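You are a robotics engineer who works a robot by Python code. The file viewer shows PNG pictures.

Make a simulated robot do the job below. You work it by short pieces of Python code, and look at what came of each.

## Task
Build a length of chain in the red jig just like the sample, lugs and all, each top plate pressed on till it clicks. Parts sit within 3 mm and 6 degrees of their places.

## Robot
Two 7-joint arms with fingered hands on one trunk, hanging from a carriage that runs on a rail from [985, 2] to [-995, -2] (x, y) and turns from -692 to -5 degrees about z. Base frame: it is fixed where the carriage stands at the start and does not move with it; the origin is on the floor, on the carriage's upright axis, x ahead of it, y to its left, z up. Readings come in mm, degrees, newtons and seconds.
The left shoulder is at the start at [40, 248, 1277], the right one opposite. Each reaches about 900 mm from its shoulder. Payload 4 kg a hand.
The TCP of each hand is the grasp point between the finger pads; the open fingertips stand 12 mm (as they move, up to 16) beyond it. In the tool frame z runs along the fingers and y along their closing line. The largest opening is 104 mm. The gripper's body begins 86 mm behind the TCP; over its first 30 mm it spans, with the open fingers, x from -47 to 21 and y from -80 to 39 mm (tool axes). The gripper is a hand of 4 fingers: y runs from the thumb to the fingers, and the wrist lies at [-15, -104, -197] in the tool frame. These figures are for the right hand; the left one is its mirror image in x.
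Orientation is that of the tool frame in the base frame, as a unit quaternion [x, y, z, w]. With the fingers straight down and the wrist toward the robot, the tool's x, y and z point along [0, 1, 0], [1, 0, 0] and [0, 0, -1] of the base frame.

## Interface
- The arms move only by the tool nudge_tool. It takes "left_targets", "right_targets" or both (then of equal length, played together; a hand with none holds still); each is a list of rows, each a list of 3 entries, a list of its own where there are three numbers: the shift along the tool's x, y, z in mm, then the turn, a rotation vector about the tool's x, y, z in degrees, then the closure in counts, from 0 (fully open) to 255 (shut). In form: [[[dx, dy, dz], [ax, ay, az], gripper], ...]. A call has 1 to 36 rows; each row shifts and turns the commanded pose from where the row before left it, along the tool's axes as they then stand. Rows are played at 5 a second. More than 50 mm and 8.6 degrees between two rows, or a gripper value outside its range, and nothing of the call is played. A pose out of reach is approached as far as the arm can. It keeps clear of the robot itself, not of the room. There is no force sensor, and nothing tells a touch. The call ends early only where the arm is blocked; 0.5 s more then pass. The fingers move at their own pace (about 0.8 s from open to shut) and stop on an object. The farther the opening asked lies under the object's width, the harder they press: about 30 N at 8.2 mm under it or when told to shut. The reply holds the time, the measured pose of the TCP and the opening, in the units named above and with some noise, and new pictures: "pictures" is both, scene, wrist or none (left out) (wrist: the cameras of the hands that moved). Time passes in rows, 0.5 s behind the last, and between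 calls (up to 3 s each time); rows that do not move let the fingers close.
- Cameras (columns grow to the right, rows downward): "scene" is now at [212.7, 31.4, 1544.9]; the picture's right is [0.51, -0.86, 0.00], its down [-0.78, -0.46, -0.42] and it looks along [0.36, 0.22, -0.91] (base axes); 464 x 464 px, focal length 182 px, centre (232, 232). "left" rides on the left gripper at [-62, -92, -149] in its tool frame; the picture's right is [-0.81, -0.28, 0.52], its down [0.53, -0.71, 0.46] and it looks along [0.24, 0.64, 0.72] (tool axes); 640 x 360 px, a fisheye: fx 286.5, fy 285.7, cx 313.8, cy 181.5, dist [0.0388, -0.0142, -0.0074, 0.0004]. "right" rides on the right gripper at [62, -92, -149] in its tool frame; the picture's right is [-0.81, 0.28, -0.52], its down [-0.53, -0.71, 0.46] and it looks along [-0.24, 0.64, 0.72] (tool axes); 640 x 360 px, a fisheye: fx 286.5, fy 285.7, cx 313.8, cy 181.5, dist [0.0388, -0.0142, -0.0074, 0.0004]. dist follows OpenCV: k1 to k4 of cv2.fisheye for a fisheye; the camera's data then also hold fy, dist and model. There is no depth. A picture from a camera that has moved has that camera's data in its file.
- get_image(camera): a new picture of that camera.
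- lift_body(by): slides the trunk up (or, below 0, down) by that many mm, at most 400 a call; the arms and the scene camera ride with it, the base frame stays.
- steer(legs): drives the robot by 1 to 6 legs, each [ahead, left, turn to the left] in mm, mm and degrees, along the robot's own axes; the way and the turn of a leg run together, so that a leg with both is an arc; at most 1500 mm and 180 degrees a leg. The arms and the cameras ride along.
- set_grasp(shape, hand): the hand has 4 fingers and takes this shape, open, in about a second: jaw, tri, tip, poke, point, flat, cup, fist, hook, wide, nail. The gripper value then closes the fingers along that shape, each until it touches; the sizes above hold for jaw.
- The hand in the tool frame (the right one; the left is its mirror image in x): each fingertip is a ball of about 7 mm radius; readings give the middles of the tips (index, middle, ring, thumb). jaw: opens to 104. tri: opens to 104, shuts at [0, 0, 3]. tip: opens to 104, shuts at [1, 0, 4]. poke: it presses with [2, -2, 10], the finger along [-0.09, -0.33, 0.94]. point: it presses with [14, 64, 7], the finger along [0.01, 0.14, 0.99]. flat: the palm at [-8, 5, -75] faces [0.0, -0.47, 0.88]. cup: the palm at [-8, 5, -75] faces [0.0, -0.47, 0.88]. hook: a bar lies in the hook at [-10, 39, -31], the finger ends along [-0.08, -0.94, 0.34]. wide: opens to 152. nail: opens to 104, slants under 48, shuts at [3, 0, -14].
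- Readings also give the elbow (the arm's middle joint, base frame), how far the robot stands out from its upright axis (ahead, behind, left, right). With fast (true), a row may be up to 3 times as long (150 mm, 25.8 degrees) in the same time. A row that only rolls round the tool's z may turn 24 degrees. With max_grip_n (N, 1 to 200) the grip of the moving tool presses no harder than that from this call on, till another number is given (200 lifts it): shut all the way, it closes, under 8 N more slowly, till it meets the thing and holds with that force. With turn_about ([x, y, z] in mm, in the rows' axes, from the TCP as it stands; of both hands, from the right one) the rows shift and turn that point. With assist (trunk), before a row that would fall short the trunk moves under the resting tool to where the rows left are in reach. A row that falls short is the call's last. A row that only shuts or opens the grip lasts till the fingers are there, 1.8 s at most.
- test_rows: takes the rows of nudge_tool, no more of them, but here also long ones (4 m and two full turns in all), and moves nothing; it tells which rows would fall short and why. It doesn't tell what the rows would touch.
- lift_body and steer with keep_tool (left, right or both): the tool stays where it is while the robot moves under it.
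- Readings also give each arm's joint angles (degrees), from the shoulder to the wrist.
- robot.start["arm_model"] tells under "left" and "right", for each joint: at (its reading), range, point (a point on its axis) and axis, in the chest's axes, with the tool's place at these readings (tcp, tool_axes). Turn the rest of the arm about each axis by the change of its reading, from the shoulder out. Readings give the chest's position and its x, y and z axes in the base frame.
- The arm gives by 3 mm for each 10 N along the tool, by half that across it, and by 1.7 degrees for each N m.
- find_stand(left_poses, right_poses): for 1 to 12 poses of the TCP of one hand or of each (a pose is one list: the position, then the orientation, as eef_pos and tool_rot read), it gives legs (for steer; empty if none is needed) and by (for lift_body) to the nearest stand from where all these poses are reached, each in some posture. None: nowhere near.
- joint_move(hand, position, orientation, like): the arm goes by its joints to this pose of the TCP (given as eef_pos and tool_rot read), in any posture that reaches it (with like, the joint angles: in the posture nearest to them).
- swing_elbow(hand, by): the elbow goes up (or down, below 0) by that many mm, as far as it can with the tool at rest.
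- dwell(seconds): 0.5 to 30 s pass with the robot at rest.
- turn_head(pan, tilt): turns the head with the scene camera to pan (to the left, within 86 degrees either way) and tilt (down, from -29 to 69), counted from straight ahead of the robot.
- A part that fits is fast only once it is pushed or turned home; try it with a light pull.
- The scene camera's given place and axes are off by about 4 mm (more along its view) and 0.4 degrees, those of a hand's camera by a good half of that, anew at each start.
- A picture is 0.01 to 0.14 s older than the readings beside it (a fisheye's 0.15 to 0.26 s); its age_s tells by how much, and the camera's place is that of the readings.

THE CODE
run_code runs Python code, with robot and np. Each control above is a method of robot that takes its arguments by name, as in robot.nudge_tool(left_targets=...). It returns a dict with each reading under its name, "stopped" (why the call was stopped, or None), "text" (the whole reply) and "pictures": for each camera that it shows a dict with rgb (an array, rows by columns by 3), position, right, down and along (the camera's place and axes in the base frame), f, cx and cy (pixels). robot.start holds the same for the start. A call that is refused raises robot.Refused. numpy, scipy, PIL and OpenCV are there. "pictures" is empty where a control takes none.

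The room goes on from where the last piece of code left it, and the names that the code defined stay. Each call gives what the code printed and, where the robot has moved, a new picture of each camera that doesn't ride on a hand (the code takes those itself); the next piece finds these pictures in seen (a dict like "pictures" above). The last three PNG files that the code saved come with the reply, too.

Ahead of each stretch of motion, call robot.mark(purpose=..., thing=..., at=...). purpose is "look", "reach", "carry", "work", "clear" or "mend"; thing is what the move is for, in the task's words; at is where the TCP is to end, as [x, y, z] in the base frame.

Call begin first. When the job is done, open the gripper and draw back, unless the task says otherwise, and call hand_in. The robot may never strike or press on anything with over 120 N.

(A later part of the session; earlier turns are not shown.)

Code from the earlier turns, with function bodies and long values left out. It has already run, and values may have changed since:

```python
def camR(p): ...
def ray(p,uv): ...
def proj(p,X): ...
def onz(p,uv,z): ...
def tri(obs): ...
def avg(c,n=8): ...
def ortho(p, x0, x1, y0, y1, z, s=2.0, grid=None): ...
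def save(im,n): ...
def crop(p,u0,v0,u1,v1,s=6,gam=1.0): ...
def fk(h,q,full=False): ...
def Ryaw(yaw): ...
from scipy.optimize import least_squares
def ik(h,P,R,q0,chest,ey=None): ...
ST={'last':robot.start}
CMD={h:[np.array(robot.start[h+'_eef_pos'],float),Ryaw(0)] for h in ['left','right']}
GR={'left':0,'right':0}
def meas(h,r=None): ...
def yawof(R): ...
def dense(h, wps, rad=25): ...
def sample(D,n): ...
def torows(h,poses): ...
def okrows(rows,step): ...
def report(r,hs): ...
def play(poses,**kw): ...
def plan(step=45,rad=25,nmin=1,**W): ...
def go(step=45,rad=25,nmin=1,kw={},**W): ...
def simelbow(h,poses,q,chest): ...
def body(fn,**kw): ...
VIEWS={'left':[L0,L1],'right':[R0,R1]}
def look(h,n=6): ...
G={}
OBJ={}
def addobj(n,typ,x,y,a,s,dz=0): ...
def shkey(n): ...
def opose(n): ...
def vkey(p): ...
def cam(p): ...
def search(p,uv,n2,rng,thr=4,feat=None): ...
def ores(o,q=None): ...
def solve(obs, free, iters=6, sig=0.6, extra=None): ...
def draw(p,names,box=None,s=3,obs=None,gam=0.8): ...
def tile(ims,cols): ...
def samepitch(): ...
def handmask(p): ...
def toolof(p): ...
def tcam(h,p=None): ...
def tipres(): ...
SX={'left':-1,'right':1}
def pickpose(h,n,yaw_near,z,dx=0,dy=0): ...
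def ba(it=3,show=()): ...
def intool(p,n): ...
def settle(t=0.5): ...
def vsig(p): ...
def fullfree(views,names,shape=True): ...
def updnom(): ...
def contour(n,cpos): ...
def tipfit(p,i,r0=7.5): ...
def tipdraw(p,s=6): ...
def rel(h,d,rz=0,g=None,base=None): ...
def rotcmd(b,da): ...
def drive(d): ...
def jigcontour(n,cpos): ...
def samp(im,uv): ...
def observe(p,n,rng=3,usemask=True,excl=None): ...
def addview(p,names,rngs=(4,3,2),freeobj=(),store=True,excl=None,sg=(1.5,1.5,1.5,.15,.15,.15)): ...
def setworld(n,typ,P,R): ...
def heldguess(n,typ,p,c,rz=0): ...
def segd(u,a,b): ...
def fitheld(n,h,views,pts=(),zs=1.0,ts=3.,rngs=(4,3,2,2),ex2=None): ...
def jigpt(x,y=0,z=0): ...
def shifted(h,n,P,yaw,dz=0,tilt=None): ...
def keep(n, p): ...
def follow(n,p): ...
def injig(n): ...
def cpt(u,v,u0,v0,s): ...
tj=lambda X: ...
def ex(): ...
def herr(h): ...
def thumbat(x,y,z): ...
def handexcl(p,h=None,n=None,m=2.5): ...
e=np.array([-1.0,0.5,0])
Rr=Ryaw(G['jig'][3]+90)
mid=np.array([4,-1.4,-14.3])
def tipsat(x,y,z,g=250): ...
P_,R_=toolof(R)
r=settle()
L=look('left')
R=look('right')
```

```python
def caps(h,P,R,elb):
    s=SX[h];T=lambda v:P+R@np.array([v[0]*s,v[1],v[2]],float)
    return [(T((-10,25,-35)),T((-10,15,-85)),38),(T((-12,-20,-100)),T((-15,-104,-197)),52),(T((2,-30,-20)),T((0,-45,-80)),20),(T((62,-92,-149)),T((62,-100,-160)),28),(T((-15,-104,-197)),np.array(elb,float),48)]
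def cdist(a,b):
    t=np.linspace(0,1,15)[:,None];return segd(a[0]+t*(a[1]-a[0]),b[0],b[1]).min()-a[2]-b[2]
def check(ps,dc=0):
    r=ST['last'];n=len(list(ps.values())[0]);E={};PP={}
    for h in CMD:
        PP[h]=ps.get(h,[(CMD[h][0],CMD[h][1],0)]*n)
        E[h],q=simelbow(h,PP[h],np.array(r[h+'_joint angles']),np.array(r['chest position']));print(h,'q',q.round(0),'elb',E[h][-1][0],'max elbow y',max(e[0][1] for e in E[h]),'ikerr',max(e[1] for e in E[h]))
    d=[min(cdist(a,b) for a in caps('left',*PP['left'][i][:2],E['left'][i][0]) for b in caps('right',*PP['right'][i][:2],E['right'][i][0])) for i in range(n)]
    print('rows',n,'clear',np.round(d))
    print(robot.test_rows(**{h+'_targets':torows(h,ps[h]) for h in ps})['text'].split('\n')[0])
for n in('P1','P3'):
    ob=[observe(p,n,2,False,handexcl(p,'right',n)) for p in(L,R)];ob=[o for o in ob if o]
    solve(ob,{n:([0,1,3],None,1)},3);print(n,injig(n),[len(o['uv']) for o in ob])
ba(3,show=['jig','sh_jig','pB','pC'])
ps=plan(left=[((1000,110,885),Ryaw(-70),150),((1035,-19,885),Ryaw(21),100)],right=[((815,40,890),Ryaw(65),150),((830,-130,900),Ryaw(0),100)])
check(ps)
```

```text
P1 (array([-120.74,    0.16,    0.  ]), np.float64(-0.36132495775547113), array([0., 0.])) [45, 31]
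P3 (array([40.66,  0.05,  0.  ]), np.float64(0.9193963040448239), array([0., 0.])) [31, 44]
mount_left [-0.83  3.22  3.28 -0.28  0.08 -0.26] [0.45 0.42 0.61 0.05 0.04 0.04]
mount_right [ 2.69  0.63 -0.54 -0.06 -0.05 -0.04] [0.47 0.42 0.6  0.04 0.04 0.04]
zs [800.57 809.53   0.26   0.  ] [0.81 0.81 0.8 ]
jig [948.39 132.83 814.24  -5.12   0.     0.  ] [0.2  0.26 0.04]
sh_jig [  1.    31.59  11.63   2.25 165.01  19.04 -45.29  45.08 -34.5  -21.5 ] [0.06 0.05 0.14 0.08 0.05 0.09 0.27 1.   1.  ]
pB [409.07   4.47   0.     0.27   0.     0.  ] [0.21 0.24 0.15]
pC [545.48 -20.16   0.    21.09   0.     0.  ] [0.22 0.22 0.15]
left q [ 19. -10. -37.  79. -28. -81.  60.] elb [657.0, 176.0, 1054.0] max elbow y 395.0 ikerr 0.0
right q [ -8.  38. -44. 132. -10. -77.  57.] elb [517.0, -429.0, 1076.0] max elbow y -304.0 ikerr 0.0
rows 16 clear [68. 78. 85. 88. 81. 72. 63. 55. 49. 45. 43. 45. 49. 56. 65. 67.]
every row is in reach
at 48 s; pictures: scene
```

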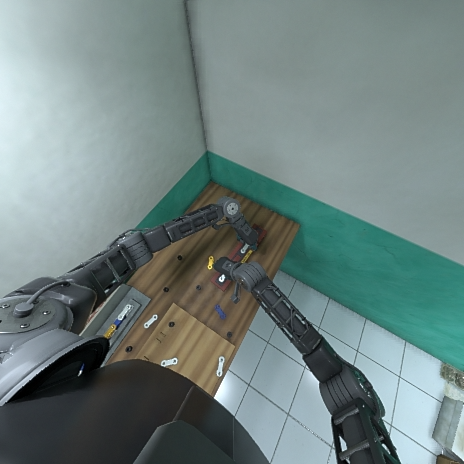

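```python
robot.mark(purpose='reach',thing='pin plate',at=[545,-20,832])
r=go(left=[((1000,110,885),Ryaw(-70),150),((1035,-19,885),Ryaw(21),60)],right=[((815,40,890),Ryaw(65),150),((830,-130,900),Ryaw(0),60)])
r=drive(-490)
for h in('left','right'):
    r=robot.set_grasp(shape='tip',hand=h);GR[h]=0
ST['last']=r
r=settle();print(r['left_fingertips'],r['right_fingertips'])
L=look('left');R=look('right')
addview(L,['pC','r6','b6','jig'],rngs=(5,3,2));addview(R,['pB','b4','b5','t1','g1'],rngs=(5,3,2))
save(tile([draw(L,['pC','r6','b6','pB'],[0,0,640,360],2),draw(R,['pB','b4','b5','t1','pC'],[0,0,640,360],2)],1),'b.png')
```

```text
left t 52.0 pos [1034.5  -21.8  885. ] err [-0.5 -2.8  0. ] yaw 21.2 rerr [0.06 0.09 0.19] gap 79.3 elb [693.9, 212.7, 1069.6] q [27.3, -2.2, -50.5, 77.5, -15.3, -84.2, 70.4]
right t 52.0 pos [ 827.7 -131.2  901.7] err [-2.3 -1.2  1.7] yaw 0.2 rerr [0.   0.   0.16] gap 78.4 elb [524.2, -437.6, 1081.5] q [-7.3, 39.4, -44.6, 132.8, -9.9, -77.3, 58.8]
base [491.6, 2.9, 0.4] -> [18.6, 1.4, 0.0] [601.0, 94.0, 315.0, 517.0]
left t 55.2 pos [563.3 -26.6 884.3] err [ 1.47 -2.31 -0.7 ] yaw 20.7 rerr [0.16 0.03 0.08] gap 79.3 elb [224.2, 211.4, 1070.2] q [27.3, -2.1, -50.5, 77.6, -15.3, -84.2, 70.3]
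right t 55.2 pos [ 356.3 -132.9  902.4] err [0.24 0.96 2.4 ] yaw -0.2 rerr [0.   0.   0.16] gap 78.4 elb [48.7, -437.2, 1079.9] q [-7.1, 39.3, -44.7, 132.7, -9.9, -77.3, 58.7]
left t 57.6 pos [563.5 -26.9 883.7] err [ 1.67 -2.61 -1.3 ] yaw 20.7 rerr [0.16 0.03 0.08] gap 101.5 elb [224.2, 211.4, 1070.2] q [27.3, -2.1, -50.5, 77.6, -15.3, -84.2, 70.3]
right t 57.6 pos [ 355.8 -132.9  902.3] err [-0.26  0.96  2.3 ] yaw -0.2 rerr [0.   0.   0.16] gap 91.2 elb [48.7, -437.2, 1079.9] q [-7.1, 39.3, -44.7, 132.7, -9.9, -77.3, 58.7]
[[-0.1, 55.8, 3.2], [8.1, -3.3, -46.9], [24.9, -6.7, -55.8], [0.0, -59.1, 1.9]] [[0.3, 58.8, 2.3], [-9.6, -3.8, -47.2], [-24.8, -6.3, -55.9], [-0.1, -60.0, 1.2]]
v_left20 [ 0.04 -1.08  1.08  0.02 -0.02  0.04] {'pC': (43, 0.11), 'r6': (36, 0.12), 'jig': (108, 0.09)}
v_right20 [-0.52 -1.67 -1.12  0.17 -0.14 -0.06] {'pB': (59, 0.17), 'b4': (90, 0.34), 'b5': (90, 0.37), 't1': (90, 0.13), 'g1': (42, 0.14)}
at 59 s; pictures: scene, b.png
```

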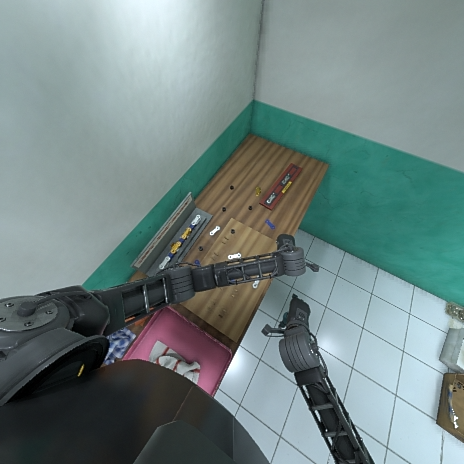

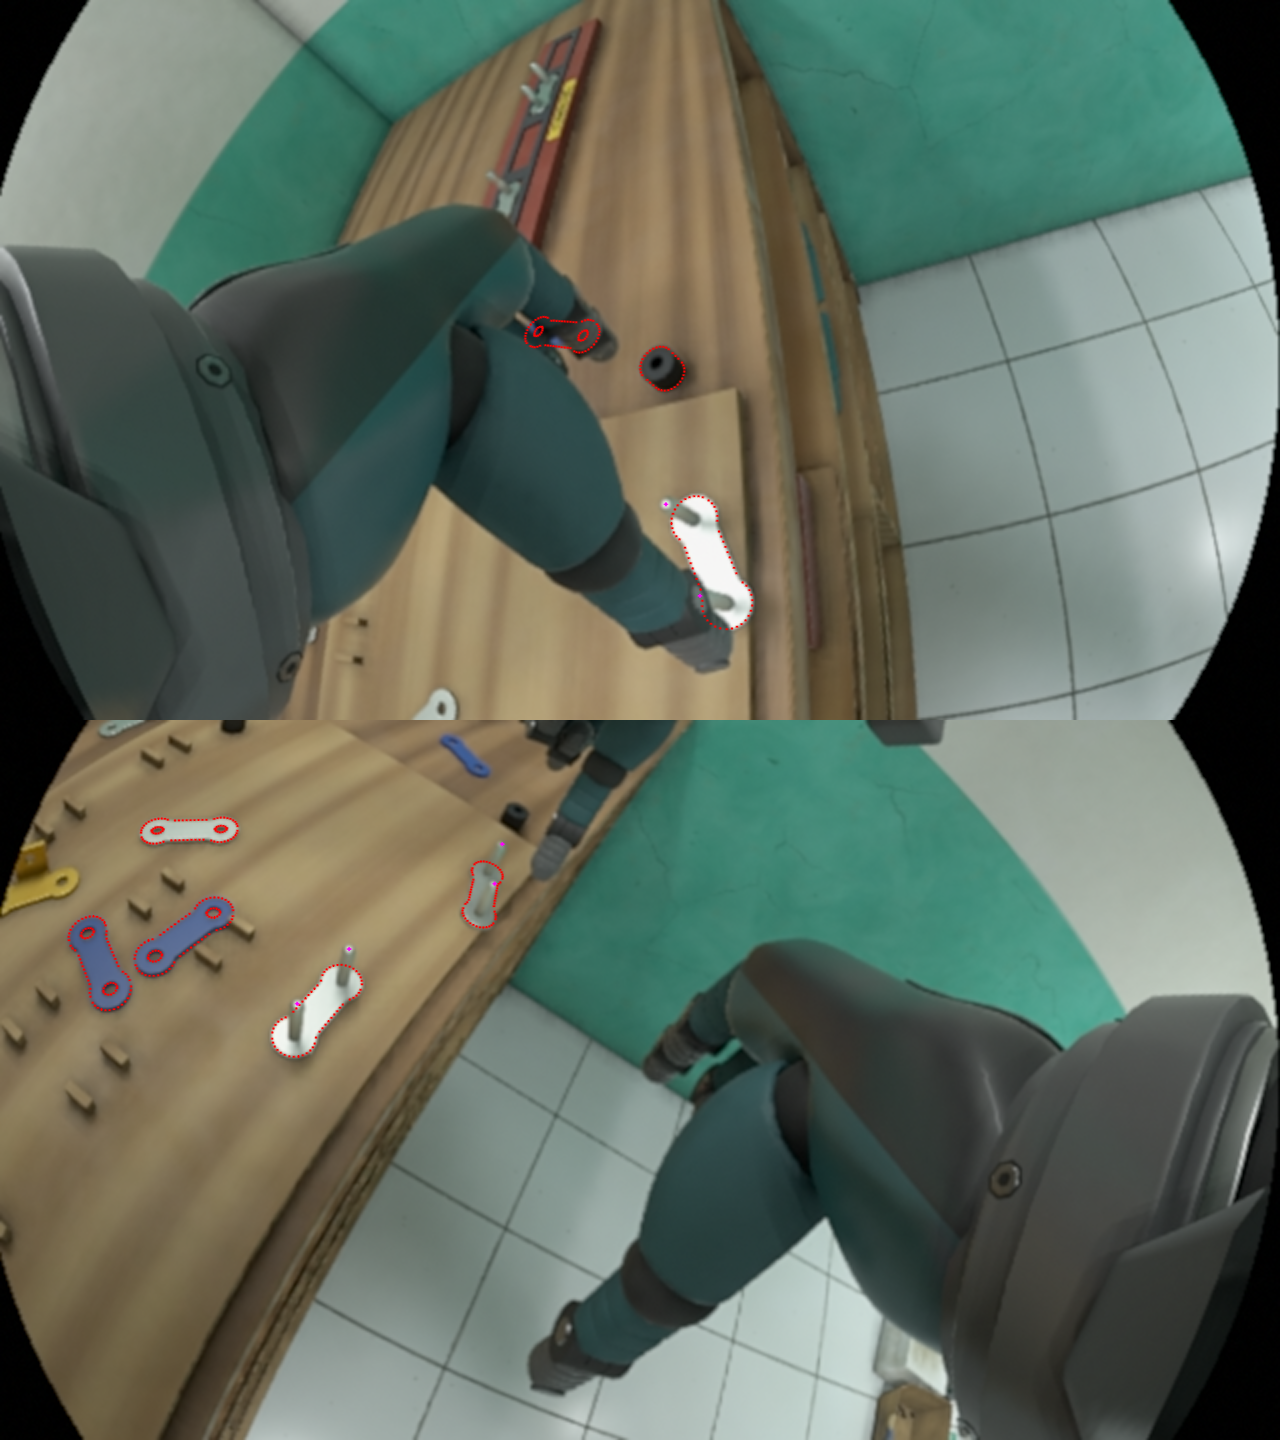

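```python
e=herr('left');print(e)
Rr=Ryaw(G['pC'][3]);P=np.array([G['pC'][0],G['pC'][1],809.5+19+3.5])-Rr@[-.5,0,0]-e
r=go(step=22,left=[(P+[0,0,22],Rr,85),(P,Rr,105)])
r=settle();print(r['left_fingertips'])
L=look('left');R=look('right')
addview(L,['pC','r6','jig'],rngs=(4,3,2));print(intool(L,'pC'))
save(np.hstack([crop(L,260,130,400,320,5,.7),crop(R,190,20,330,210,5,.7)]),'a.png')
```

```text
[ 1.45 -3.76 -1.16]
left t 62.4 pos [545.1 -18.5 832.4] err [ 1.25 -2.56 -0.76] yaw 21.2 rerr [0.16 0.03 0.1 ] gap 65.2 elb [207.3, 215.9, 1058.2] q [23.6, -1.2, -51.7, 74.3, -17.9, -78.7, 74.1]
left t 63.0 pos [545.  -18.5 832.8] err [ 1.15 -2.56 -0.36] yaw 21.2 rerr [ 0.09 -0.06  0.1 ] gap 61.9 elb [207.3, 215.9, 1058.2] q [23.6, -1.1, -51.7, 74.4, -17.8, -78.8, 74.1]
right t 63.0 pos [ 355.8 -132.9  902.3] err [-0.26  0.96  2.3 ] yaw -0.2 rerr [0.   0.   0.16] gap 91.2 elb [48.7, -437.2, 1079.9] q [-7.1, 39.3, -44.7, 132.7, -9.9, -77.3, 58.7]
[[-0.9, 37.2, 3.7], [9.0, -4.6, -47.4], [24.9, -6.7, -55.8], [-0.5, -37.9, 2.6]]
v_left21 [-0.47 -1.09  0.88  0.05 -0.09  0.01] {'pC': (37, 0.29), 'r6': (36, 0.1), 'jig': (101, 0.12)}
(array([ 0.06, -0.45, 23.58]), np.float64(-89.77173502640841))
at 65 s; pictures: scene, a.png
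```

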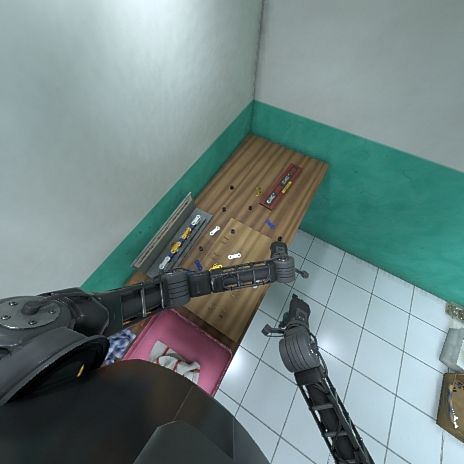

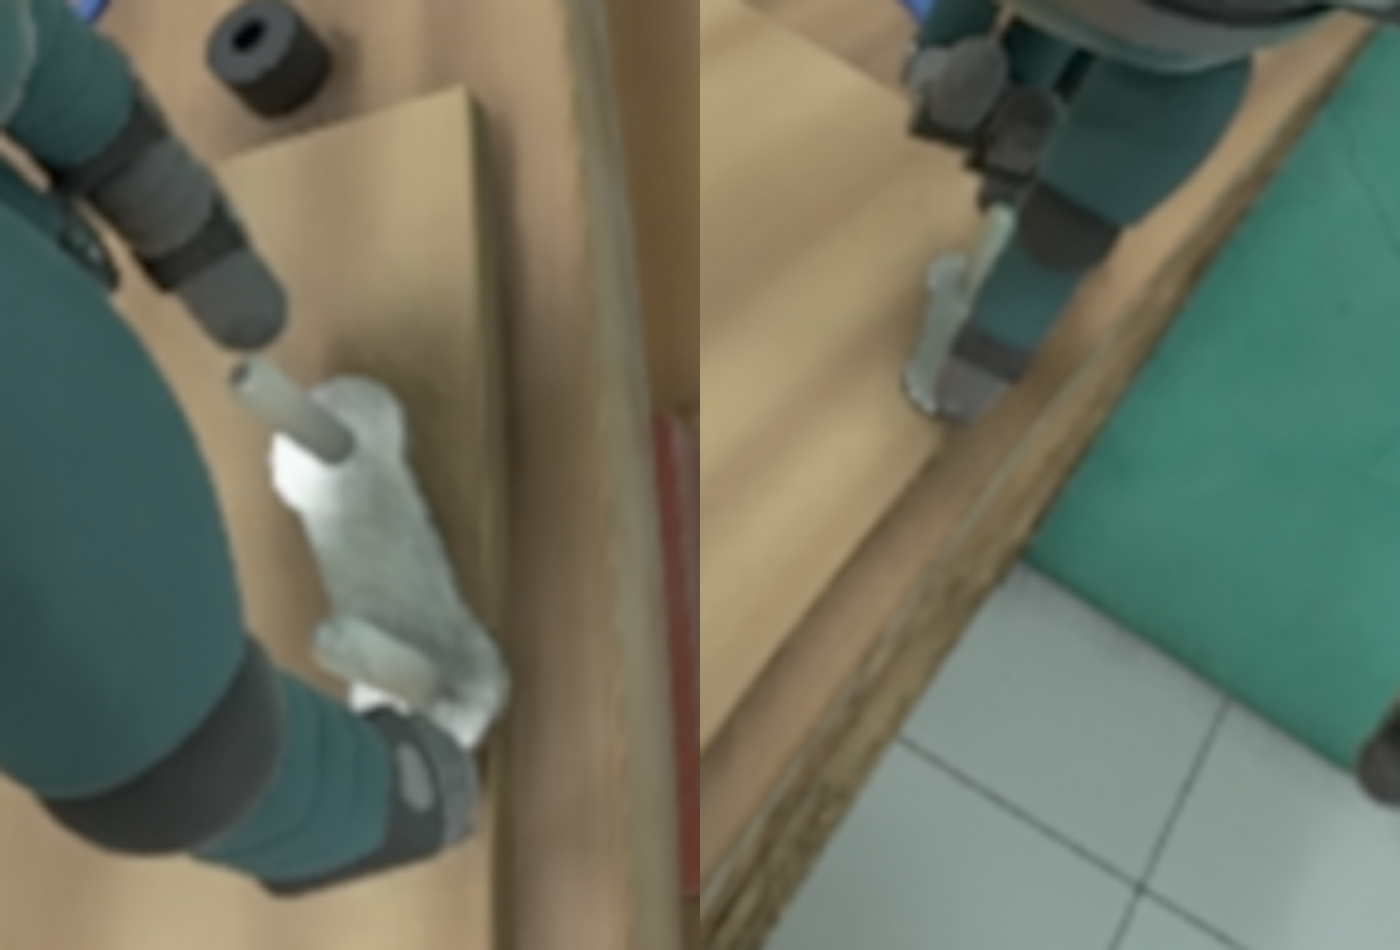

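```python
r=play({'left':[rel('left',[.5,0,2.5],g=120),rel('left',[.5,0,2.5],g=255)]},max_grip_n=8)
r=play({'left':[rel('left',[0,0,0],g=255)]})
print(r['left_fingertips'])
robot.mark(purpose='carry',thing='pin plate',at=[545,-15,850])
r=play({'left':[rel('left',[0,0,0]),rel('left',[0,0,-5]),rel('left',[0,0,-14])]})
r=settle();print(r['left_fingertips'])
L=look('left');R=look('right')
addview(L,['r6','jig'],rngs=(4,3,2))
save(np.hstack([crop(L,260,130,400,320,5,.7),crop(R,190,20,330,210,5,.7)]),'a.png')
```

```text
left t 68.5 pos [543.6 -18.2 831.9] err [-0.07 -2.73  1.24] yaw 21.2 rerr [0.  0.  0.1] gap 42.1 elb [206.4, 220.8, 1059.0] q [23.5, -1.2, -51.8, 74.0, -18.0, -78.5, 74.3]
left t 69.1 pos [543.7 -18.2 831.9] err [ 0.03 -2.73  1.24] yaw 21.2 rerr [ 0.09 -0.06  0.1 ] gap 41.2 elb [206.4, 220.8, 1059.0] q [23.5, -1.2, -51.8, 74.1, -18.0, -78.5, 74.3]
[[-0.1, 26.5, 4.8], [9.2, -3.8, -57.5], [24.6, -5.6, -64.0], [0.8, -29.7, 3.4]]
left t 70.2 pos [544.2 -16.5 844.8] err [ 0.53 -1.03  0.14] yaw 21.2 rerr [ 0.09 -0.06  0.1 ] gap 41.2 elb [207.9, 219.7, 1058.0] q [23.4, -0.7, -51.3, 76.7, -17.6, -80.4, 73.1]
left t 70.8 pos [544.7 -18.  845.3] err [ 1.03 -2.53  0.64] yaw 21.2 rerr [ 0.09 -0.06  0.1 ] gap 41.2 elb [207.9, 219.7, 1058.0] q [23.4, -0.7, -51.2, 76.8, -17.6, -80.6, 73.0]
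right t 70.8 pos [ 355.8 -133.2  901.3] err [-0.26  0.66  1.3 ] yaw -0.2 rerr [0.   0.   0.16] gap 91.2 elb [48.7, -437.2, 1079.9] q [-7.1, 39.3, -44.7, 132.7, -9.9, -77.3, 58.7]
[[-0.1, 26.5, 4.8], [9.2, -2.9, -58.9], [24.8, -3.9, -66.4], [0.8, -29.7, 3.4]]
v_left22 [-0.2  -1.06 -0.07  0.01 -0.08  0.02] {'r6': (36, 0.11), 'jig': (113, 0.11)}
at 73 s; pictures: scene, a.png
```

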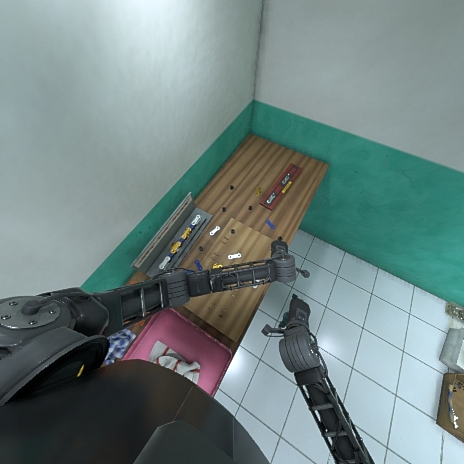

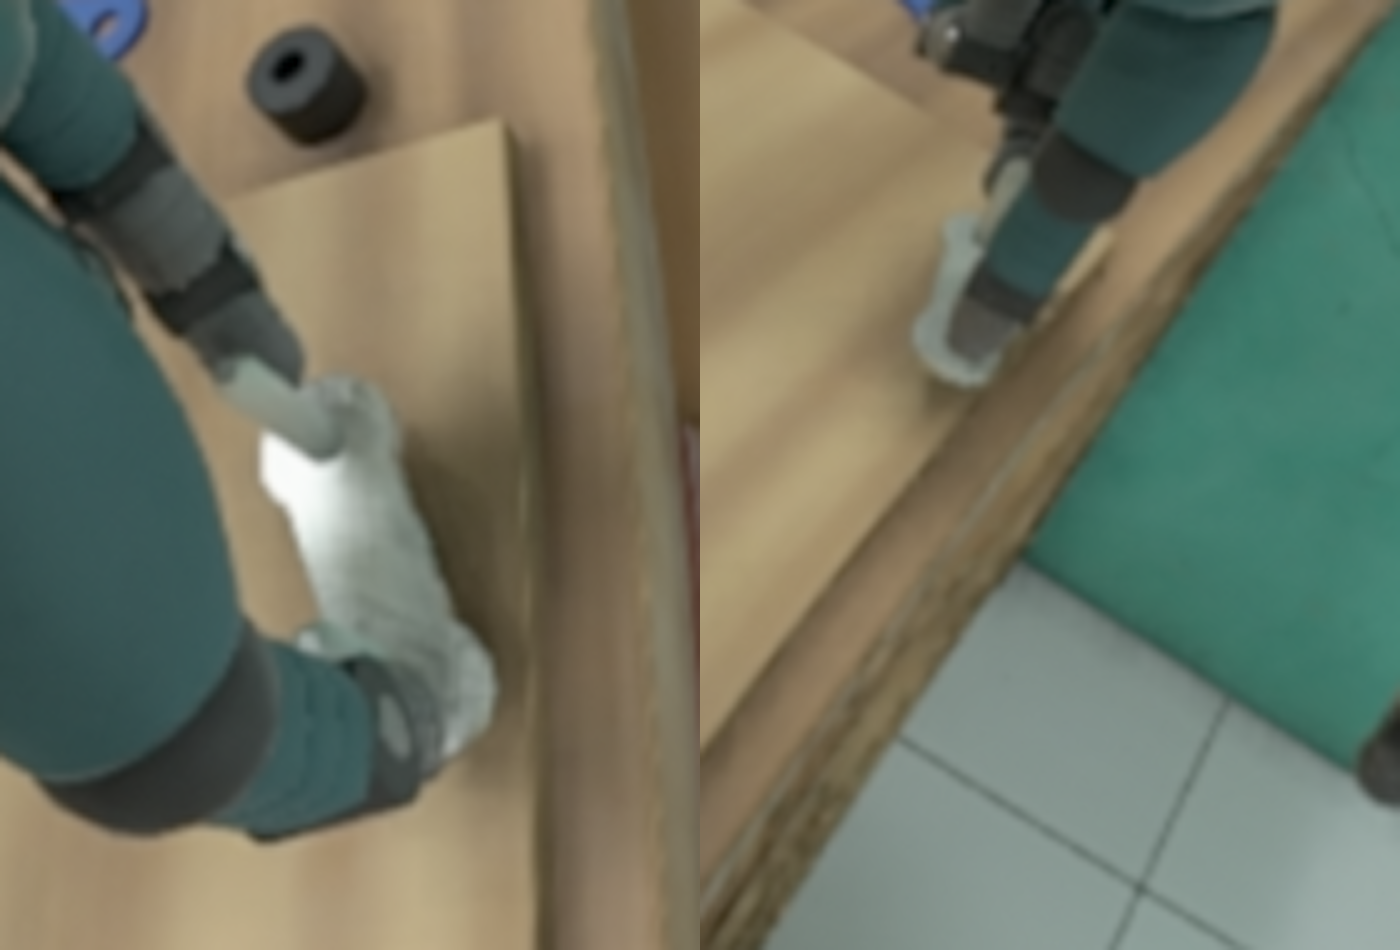

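```python
e=herr('right');print(e)
Rr=Ryaw(G['pB'][3]);P=np.array([G['pB'][0],G['pB'][1],809.5+18+3.5])-np.array([-.5,0,1.])
ps=plan(step=35,left=[((555,30,880),Ryaw(15),255),((580,160,890),Ryaw(-5),255),((582,162,890),Ryaw(-5),255)],right=[((356,-125,902),Ryaw(0),20),(P+[-10,-25,55],Rr,70),(P+[0,0,25],Rr,90),(P,Rr,105)])
check(ps)
```

```text
[0.28 0.43 2.02]
left q [ 23.  30. -42.  96.  15. -64.  38.] elb [194.0, 393.0, 1087.0] max elbow y 393.0 ikerr 0.0
right q [  5.  14. -56. 103. -19. -75.  60.] elb [107.0, -303.0, 1029.0] max elbow y -303.0 ikerr 0.0
rows 7 clear [ 43.  42.  42.  44.  60.  86. 105.]
every row is in reach
at 75 s; pictures: scene
```

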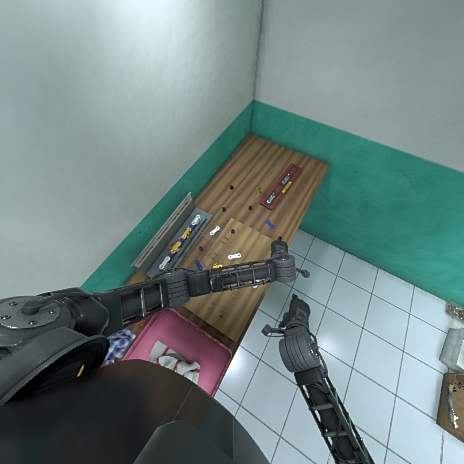

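```python
robot.mark(purpose='reach',thing='pin plate',at=[float(v) for v in P])
r=go(step=30,left=[((555,20,880),Ryaw(15),255),((585,125,888),Ryaw(-5),255)],right=[(P+[-10,-25,55],Rr,70),(P+[0,0,25],Rr,90),(P,Rr,105)])
r=settle();print(r['left_fingertips'],r['right_fingertips'])
L=look('left');R=look('right')
addview(R,['pB','b4','b5','t1','g1'],rngs=(5,3,2));c,a=intool(R,'pB');print(c,a)
if abs(c[0]-.5)<3 and abs(c[1])<4 and abs(c[2]-21.5)<4:
    d=[c[0]-.3,c[1]+1,c[2]-21.3]
    r=play({'right':[rel('right',d,g=120),rel('right',d,g=255)]},max_grip_n=8)
    r=play({'right':[rel('right',[0,0,0],g=255)]});print(r['right_fingertips'])
    robot.mark(purpose='carry',thing='pin plates',at=[908,136,838])
    r=play({'right':[rel('right',[0,0,0]),rel('right',[0,0,-5]),rel('right',[0,0,-14]),rel('right',[4,0,-30]),rel('right',[12,0,-48]),rel('right',[20,0,-56])]})
    r=settle();print(r['right_fingertips'])
    R2=look('right')
    save(np.hstack([crop(L,260,130,400,320,5,.7),crop(R2,230,130,370,320,5,.7)]),'a.png')
```

```text
left t 76.8 pos [584.8 123.5 887.9] err [-0.2 -1.5 -0.1] yaw -4.6 rerr [0.17 0.15 0.38] gap 41.2 elb [205.5, 362.7, 1078.7] q [24.2, 24.6, -43.6, 93.9, 11.0, -66.0, 40.1]
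right t 76.8 pos [408.3   7.4 832.5] err [-1.27  2.93  2.5 ] yaw 0.2 rerr [ 0.08 -0.08 -0.1 ] gap 63.7 elb [107.1, -302.1, 1026.8] q [5.0, 13.9, -55.5, 103.8, -19.3, -75.0, 59.6]
left t 77.3 pos [584.4 122.5 889.4] err [-0.6 -2.5  1.4] yaw -4.5 rerr [0.25 0.07 0.46] gap 41.2 elb [201.1, 363.8, 1081.7] q [24.3, 24.5, -43.7, 93.8, 11.0, -66.0, 40.1]
right t 77.3 pos [408.3   7.3 832.7] err [-1.27  2.83  2.7 ] yaw 0.2 rerr [ 0.08 -0.08 -0.1 ] gap 59.5 elb [107.1, -302.1, 1026.8] q [5.0, 13.9, -55.4, 103.9, -19.3, -75.0, 59.6]
[[-0.1, 26.5, 4.8], [8.8, -1.7, -59.6], [25.0, -4.3, -66.4], [0.3, -29.3, 2.6]] [[0.1, 36.5, 4.2], [-9.6, -3.8, -47.2], [-24.6, -7.6, -54.8], [-0.2, -36.9, 2.2]]
v_right23 [-0.47  0.3  -0.29  0.14 -0.13 -0.04] {'b4': (90, 0.2), 'b5': (90, 0.33), 't1': (90, 0.11), 'g1': (75, 0.12)}
[-1.04  1.14 22.61] 89.88028009445853
right t 79.0 pos [411.3   4.3 831.5] err [-0.42  1.16  2.81] yaw 0.2 rerr [-0.08 -0.08 -0.1 ] gap 33.9 elb [106.4, -298.5, 1031.7] q [5.1, 14.1, -55.1, 103.6, -19.0, -74.6, 59.5]
right t 79.8 pos [411.3   4.4 831.6] err [-0.42  1.26  2.91] yaw 0.2 rerr [ 0.08 -0.08 -0.1 ] gap 13.8 elb [106.4, -298.5, 1031.7] q [5.1, 14.1, -55.1, 103.6, -19.0, -74.6, 59.5]
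[[1.0, 13.1, 4.6], [-8.5, -4.2, -48.9], [-24.8, -6.9, -56.1], [0.3, -13.6, 2.8]]
right t 81.5 pos [411.5  22.5 888. ] err [-0.12 -0.64  3.31] yaw 0.2 rerr [ 0.   -0.16 -0.1 ] gap 0.0 elb [121.5, -285.6, 1029.8] q [7.5, 11.4, -55.7, 109.6, -18.1, -83.7, 56.5]
left t 82.1 pos [584.5 122.5 889.5] err [-0.5 -2.5  1.5] yaw -4.5 rerr [0.25 0.07 0.46] gap 41.2 elb [201.1, 363.8, 1081.7] q [24.4, 24.5, -43.6, 93.8, 11.0, -66.1, 40.1]
right t 82.1 pos [411.6  22.3 887.6] err [-0.02 -0.84  2.91] yaw 0.2 rerr [ 0.08 -0.08 -0.1 ] gap 0.0 elb [121.5, -285.6, 1029.8] q [7.5, 11.4, -55.7, 109.6, -18.1, -83.6, 56.5]
[[1.3, 3.1, 4.0], [-8.5, -3.2, -58.7], [-24.8, -4.2, -66.6], [-0.8, -5.4, 3.2]]
at 83 s; pictures: scene, a.png
```

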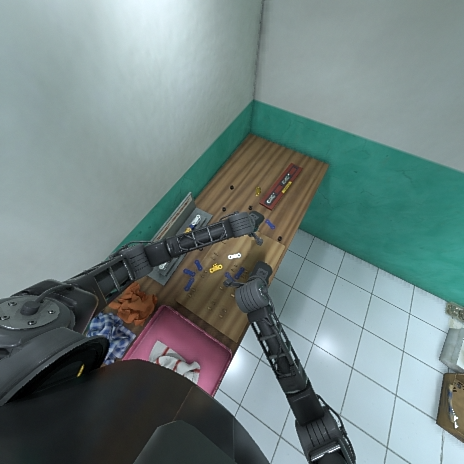

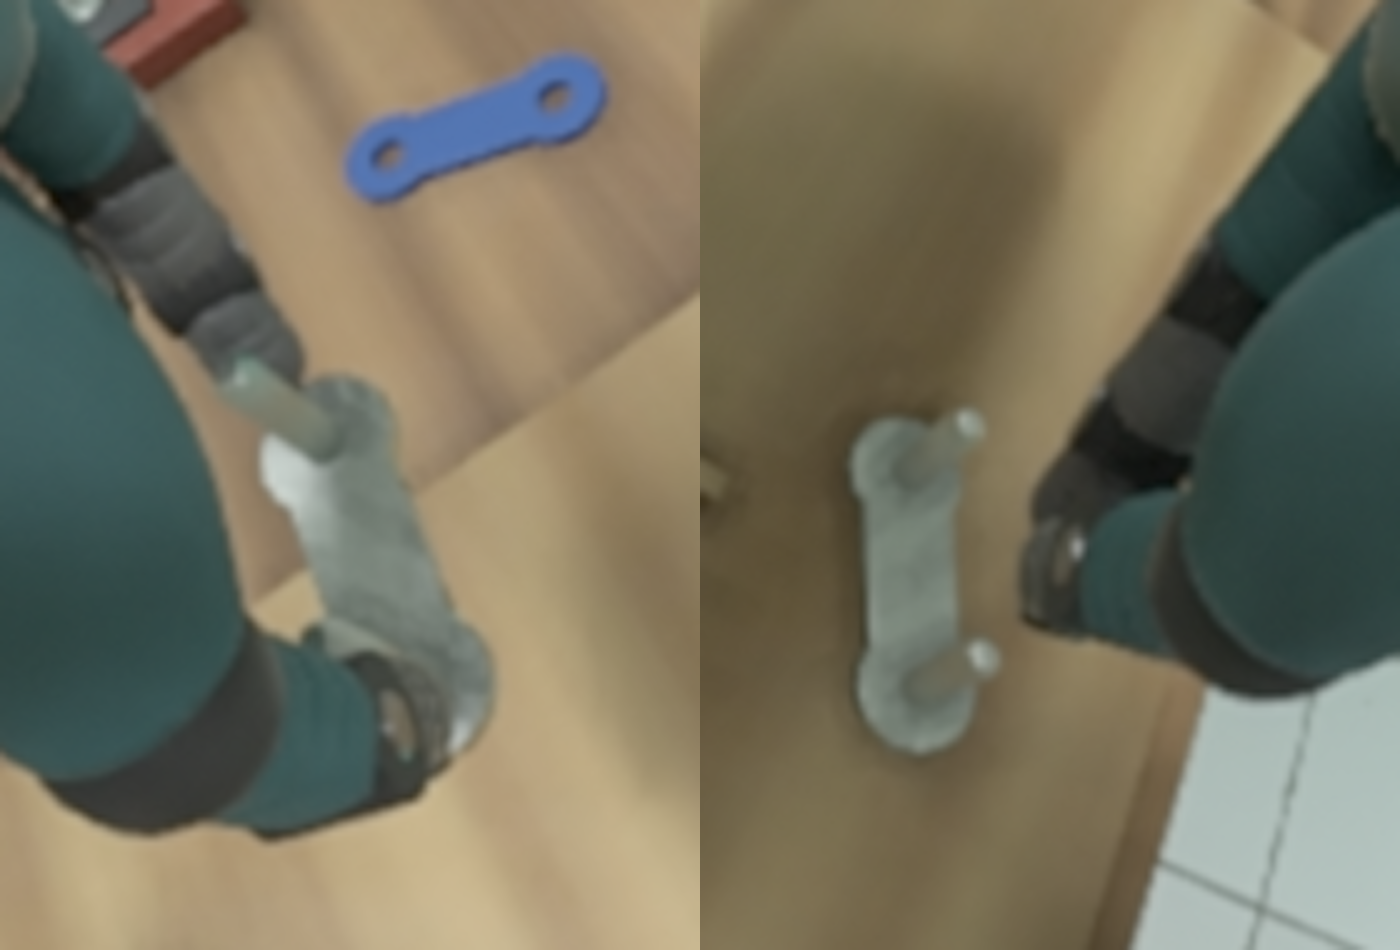

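```python
TIPOBS=[('left',[-2.5,19.4,-14.0],(320,292)),('left',[-2.0,-19.8,-15.1],(422,608)),('right',[3.0,19.3,-13.8],(1177-720,315)),('right',[2.1,-20.1,-15.1],(1080-720,625))]
TIPOBS=[(h,np.array(t),np.array(u)/6+[249.5,149.5]) for h,t,u in TIPOBS]
TIPSIG=50.
DEL={}
def caldel():
    for h in VIEWS:
        f=lambda d:np.concatenate([proj(tcam(h),t+d)-u for hh,t,u in TIPOBS if hh==h]+[[d[2]*1.5]])
        s=least_squares(f,np.zeros(3));DEL[h]=s.x;print(h,s.x,s.fun)
caldel()
R=R2;addview(R,['b4','b5','t1','g1'],rngs=(4,3,2))
OBJ['pB2']=dict(OBJ['pB']);a=onz(cam(R),cpt(968-700,420,230,130,5),809.5+27.8);b=onz(cam(R),cpt(985-700,655,230,130,5),809.5+27.8)
print(a,b,np.linalg.norm(a-b));G['pB2']=np.array([*((a+b)/2)[:2],0,np.degrees(np.arctan2(*(a-b)[1::-1])),0,0])
def pinexcl(p,n):
    q=cam(p);C,Ro=opose(n)
    return lambda X,uv,T:np.any([segd(uv,proj(q,C+Ro@[s*20,0,2]),proj(q,C+Ro@[s*20,0,27]))<3.3*286/np.linalg.norm(C-q['position'])+2 for s in(-1,1)],0)
for rng in(4,3,2):
    o=observe(R,'pB2',rng,False,pinexcl(R,'pB2'));solve([o],{'pB2':([0,1,3],None,5)},2)
print(G['pB2'],np.median(np.abs(ores(o))))
addview(L,['r6','b6','jig'],rngs=(4,3,2))
heldguess('hC','pin',L,[1,0,21.5],90)
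def fitpins(n,p,pts,zs=1.,ts=3):
    z0=G[n][2];t0=G[n][4:6].copy()
    def extra(): C,Ro=opose(n);return np.concatenate([(proj(cam(p),C+Ro@np.array(X,float))-np.array(u))/.6 for X,u in pts]+[np.zeros(1)])
    for rng in(4,3,2):
        C,Ro=opose(n);P_,Rt=toolof(p);e1=pinexcl(p,n);q=cam(p);tp=np.array(p['rd'][p['h']+'_fingertips'])
        f=lambda v:proj(q,P_+Rt@(v+DEL[p['h']]))
        e=lambda X,uv,T:e1(X,uv,T)|(segd(uv,f(tp[3]),f(tp[3]+[0,-3,-40]))<20)|(segd(uv,f(tp[0]),f(tp[0]+[0,10,-20]))<13)
        o=observe(p,n,rng,False,e)
        sd=solve([o],{n:(range(6),[G[n][0],G[n][1],z0,G[n][3],*t0],[10,10,zs,10,ts,ts])},3,extra=extra,sig=.8)
    print(n,G[n],sd[n],len(o['uv']),np.median(np.abs(ores(o))),'tool',intool(p,n));return [o]
C,Ro=opose('hC');sx=20 if (Ro[:,0]@toolof(L)[1][:,1])>0 else -20
ob=fitpins('hC',L,[([sx,0,27.8],cpt(236,375,260,130,5))]);keep('hC',L)
C,Ro=opose('hC');P_,Rt=toolof(L);print([Rt.T@(C+Ro@[s,0,18]-P_)-DEL['left'] for s in(20,-20)])
save(np.hstack([draw(L,['hC'],[260,130,400,320],5,ob,.7),draw(R,['pB2'],[230,130,370,320],5,[o],.7)]),'a.png')
```

```text
left [ 0.02 -0.87 -0.03] [ 0.5   0.03 -0.42 -0.01 -0.04]
right [-1.22 -0.58  0.03] [-0.56 -0.35  0.51  0.3   0.04]
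v_right24 [ 0.22  0.85 -1.12 -0.01 -0.06 -0.08] {'b4': (90, 0.27), 'b5': (90, 0.16), 't1': (90, 0.08), 'g1': (81, 0.11)}
[445.66  29.86 837.3 ] [409.13  11.95 837.3 ] 40.68565630163727
[427.14  20.85   0.    25.48   0.     0.  ] 0.11169456562959335
v_left23 [-0.66 -0.03  0.42 -0.02  0.04  0.05] {'r6': (36, 0.1), 'b6': (90, 0.23), 'jig': (145, 0.08)}
hC [583.87 123.13 867.03  -5.43  -0.54   1.11] [0.64 0.29 0.88 0.54 1.14 0.9 ] 37 0.19435858843434195 tool (array([ 0.45, -1.31, 21.27]), np.float64(-89.15808687806671))
[array([-0.16, 19.37,  3.09]), array([  0.43, -20.62,   3.5 ])]
at 83 s; pictures: a.png
```

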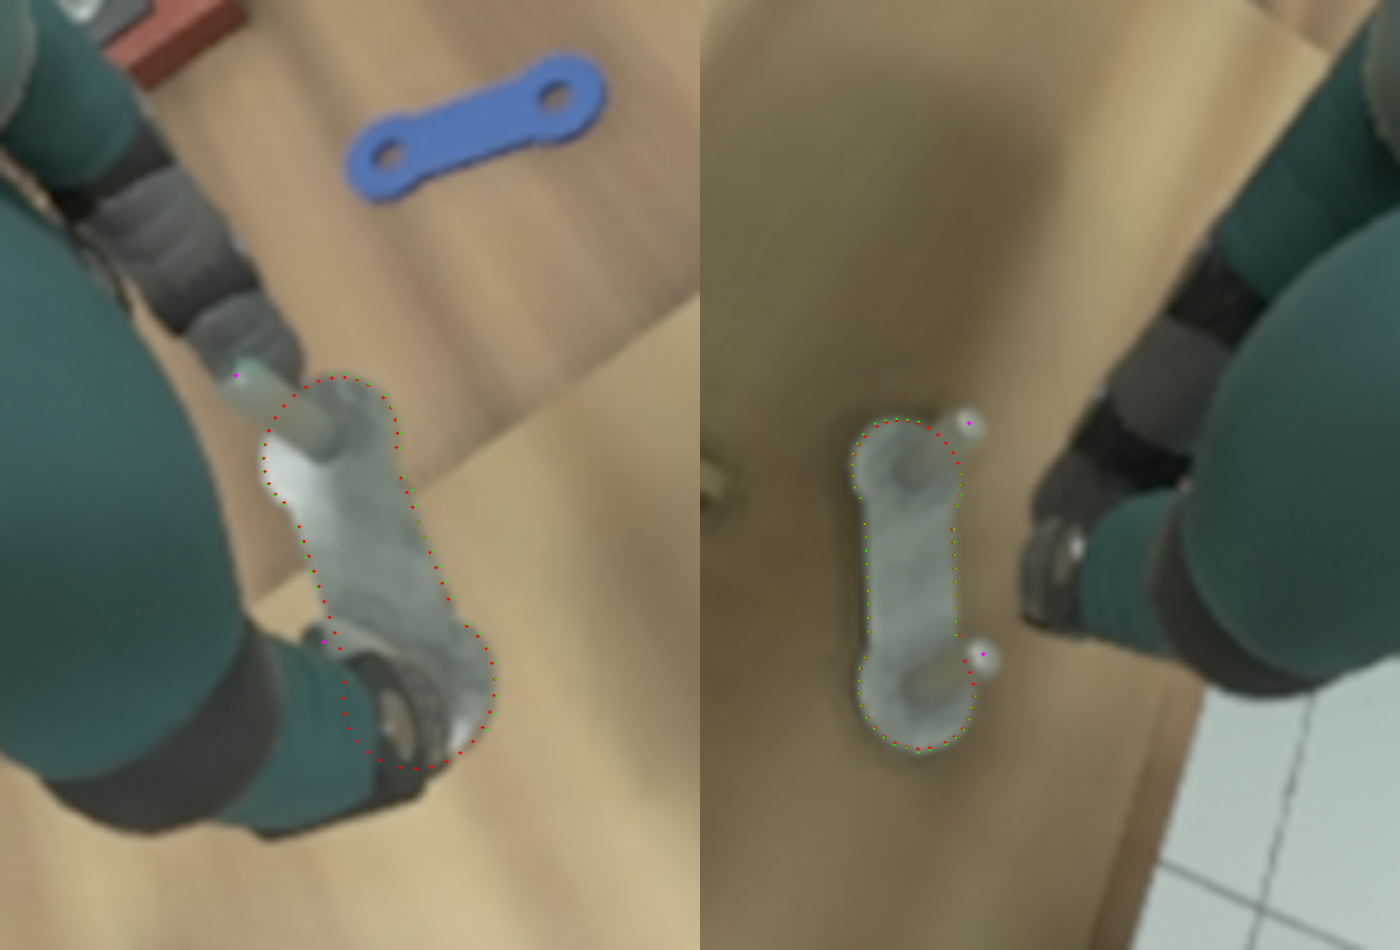

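```python
e=herr('right');print(e)
Rr=Ryaw(G['pB2'][3]);P=np.array([G['pB2'][0],G['pB2'][1],809.5+21.3])-Rr@(DEL['right']+[0,-1,0])-e
robot.mark(purpose='mend',thing='pin plate',at=[float(v) for v in P])
r=play({'right':[(CMD['right'][0]+[4,0,0],Ryaw(4),105),(CMD['right'][0]+[10,0,-6],Ryaw(12),100),(P+[0,0,42],Ryaw(20),100),(P+[0,0,30],Rr,100),(P+[0,0,14],Rr,105),(P+[0,0,4],Rr,110),(P,Rr,115)]})
def pinlook(n,h,others):
    r=settle();p=look(h);addview(p,others,rngs=(4,3,2),store=False)
    P_,Rt=toolof(p);q=cam(p);tp=np.array(p['rd'][h+'_fingertips']);f=lambda v:proj(q,P_+Rt@(v+DEL[h]))
    for rng in(4,3,2):
        e1=pinexcl(p,n);e=lambda X,uv,T:e1(X,uv,T)|(segd(uv,f(tp[3]),f(tp[3]+[0,-3,-40]))<20)|(segd(uv,f(tp[0]),f(tp[0]+[0,10,-20]))<13)
        o=observe(p,n,rng,False,e);solve([o],{n:([0,1,3],None,5)},2)
    c,a=intool(p,n);c=c-DEL[h];print(G[n],'in fingers',c,a,tp[[0,3]].tolist());return p,c,a,o
R,c,a,o=pinlook('pB2','right',['b4','b5','t1','g1'])
save(draw(R,['pB2'],[230,130,370,320],5,[o],.7),'a.png')
```

```text
[-1.01 -1.24  2.47]
right t 85.1 pos [427.1  24.9 828.9] err [-1.95  1.03  0.54] yaw 25.6 rerr [-0.16 -0.04  0.09] gap 56.6 elb [142.2, -328.2, 1038.5] q [12.2, 18.4, -57.3, 101.3, -1.5, -61.6, 37.5]
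left t 85.6 pos [584.5 122.4 889.4] err [-0.5 -2.6  1.4] yaw -4.5 rerr [0.25 0.07 0.46] gap 41.2 elb [201.1, 363.8, 1081.7] q [24.4, 24.5, -43.6, 93.8, 11.0, -66.1, 40.1]
right t 85.6 pos [427.2  25.  829.3] err [-1.85  1.13  0.94] yaw 25.6 rerr [-0.06 -0.1   0.09] gap 56.9 elb [142.2, -328.2, 1038.5] q [12.2, 18.4, -57.3, 101.4, -1.5, -61.6, 37.5]
v_right25 [-0.98 -0.69 -1.35  0.11 -0.09  0.01] {'b4': (90, 0.24), 'b5': (90, 0.23), 't1': (90, 0.12), 'g1': (81, 0.1)}
[426.79  20.66   0.    25.79   0.     0.  ] in fingers [-1.34 -1.76 19.27] 89.63452688808638 [[0.4, 34.9, 4.0], [-0.7, -36.4, 2.9]]
at 86 s; pictures: scene, a.png
```

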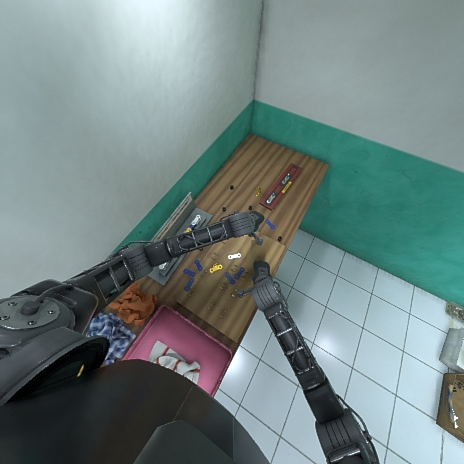

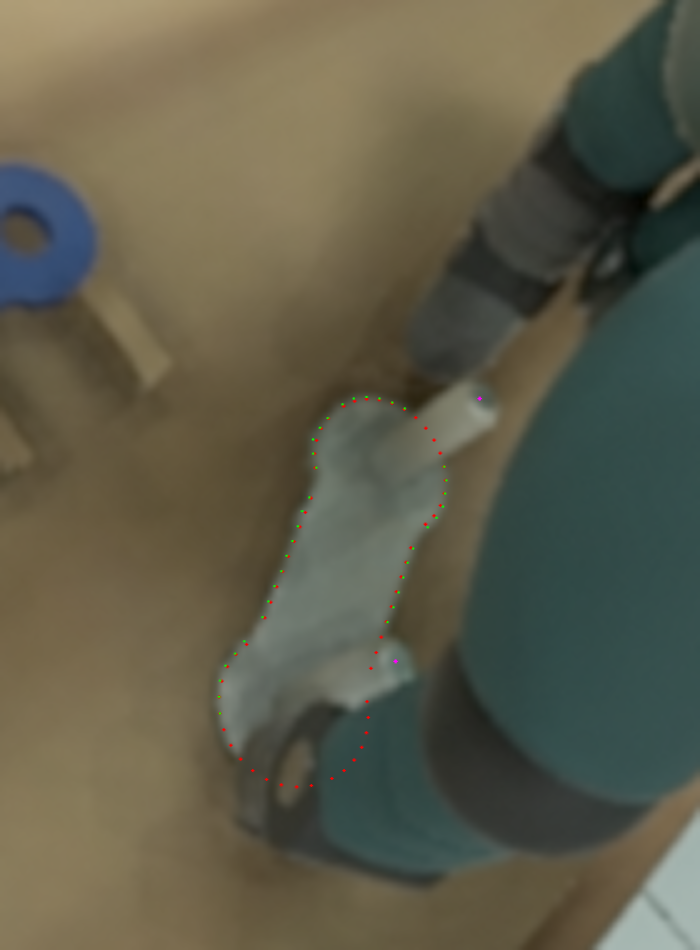

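```python
r=play({'right':[rel('right',[-.6,-.7,-1],g=128)]})
R,c,a,o=pinlook('pB2','right',['b4','b5','t1','g1'])
save(draw(R,['pB2'],[230,130,370,320],5,[o],.7),'a.png')
if abs(c[0])<.8:
    r=play({'right':[rel('right',[0,0,0],g=255)]},max_grip_n=7);print(r['right_fingertips'])
    r=settle();print(r['right_fingertips'])
    R=look('right');save(crop(R,230,130,370,320,5,.7),'b.png')
```

```text
right t 86.3 pos [428.4  23.2 831.3] err [-0.27  0.17  1.94] yaw 25.6 rerr [-0.06 -0.1   0.09] gap 48.2 elb [145.3, -328.5, 1039.7] q [12.1, 18.7, -57.2, 101.9, -1.4, -61.9, 37.4]
left t 86.8 pos [584.4 122.5 889.4] err [-0.6 -2.5  1.4] yaw -4.5 rerr [0.25 0.07 0.46] gap 41.2 elb [201.1, 363.8, 1081.7] q [24.4, 24.5, -43.6, 93.8, 11.0, -66.1, 40.1]
right t 86.8 pos [428.3  23.  831. ] err [-0.37 -0.03  1.64] yaw 25.6 rerr [-0.06 -0.1   0.09] gap 50.8 elb [145.3, -328.5, 1039.7] q [12.1, 18.7, -57.2, 101.9, -1.4, -61.9, 37.4]
v_right26 [-0.9  -1.25 -0.3   0.18 -0.07 -0.  ] {'b4': (90, 0.24), 'b5': (90, 0.24), 't1': (90, 0.11), 'g1': (81, 0.1)}
[427.72  21.     0.    25.25   0.     0.  ] in fingers [-0.53  0.44 21.12] -89.79905737373366 [[-0.2, 33.0, 4.2], [-0.4, -34.8, 3.8]]
right t 87.9 pos [428.3  23.1 831.2] err [-0.37  0.07  1.84] yaw 25.6 rerr [-0.06 -0.1   0.09] gap 41.4 elb [145.3, -328.5, 1039.7] q [12.1, 18.7, -57.2, 101.9, -1.4, -61.9, 37.4]
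[[-0.1, 28.8, 4.1], [-9.0, -3.9, -52.0], [-24.7, -6.7, -58.8], [0.4, -28.7, 2.6]]
left t 88.4 pos [584.5 122.4 889.4] err [-0.5 -2.6  1.4] yaw -4.5 rerr [0.25 0.07 0.46] gap 41.2 elb [201.1, 363.8, 1081.7] q [24.3, 24.5, -43.6, 93.8, 11.0, -66.1, 40.1]
right t 88.4 pos [428.4  23.  831.2] err [-0.27 -0.03  1.84] yaw 25.6 rerr [-0.06 -0.1   0.09] gap 41.3 elb [145.3, -328.5, 1039.7] q [12.1, 18.7, -57.2, 101.9, -1.4, -61.9, 37.4]
[[-0.1, 28.8, 4.1], [-9.3, -4.4, -56.1], [-24.1, -6.6, -64.3], [0.4, -28.7, 2.6]]
at 88 s; pictures: scene, a.png, b.png
```

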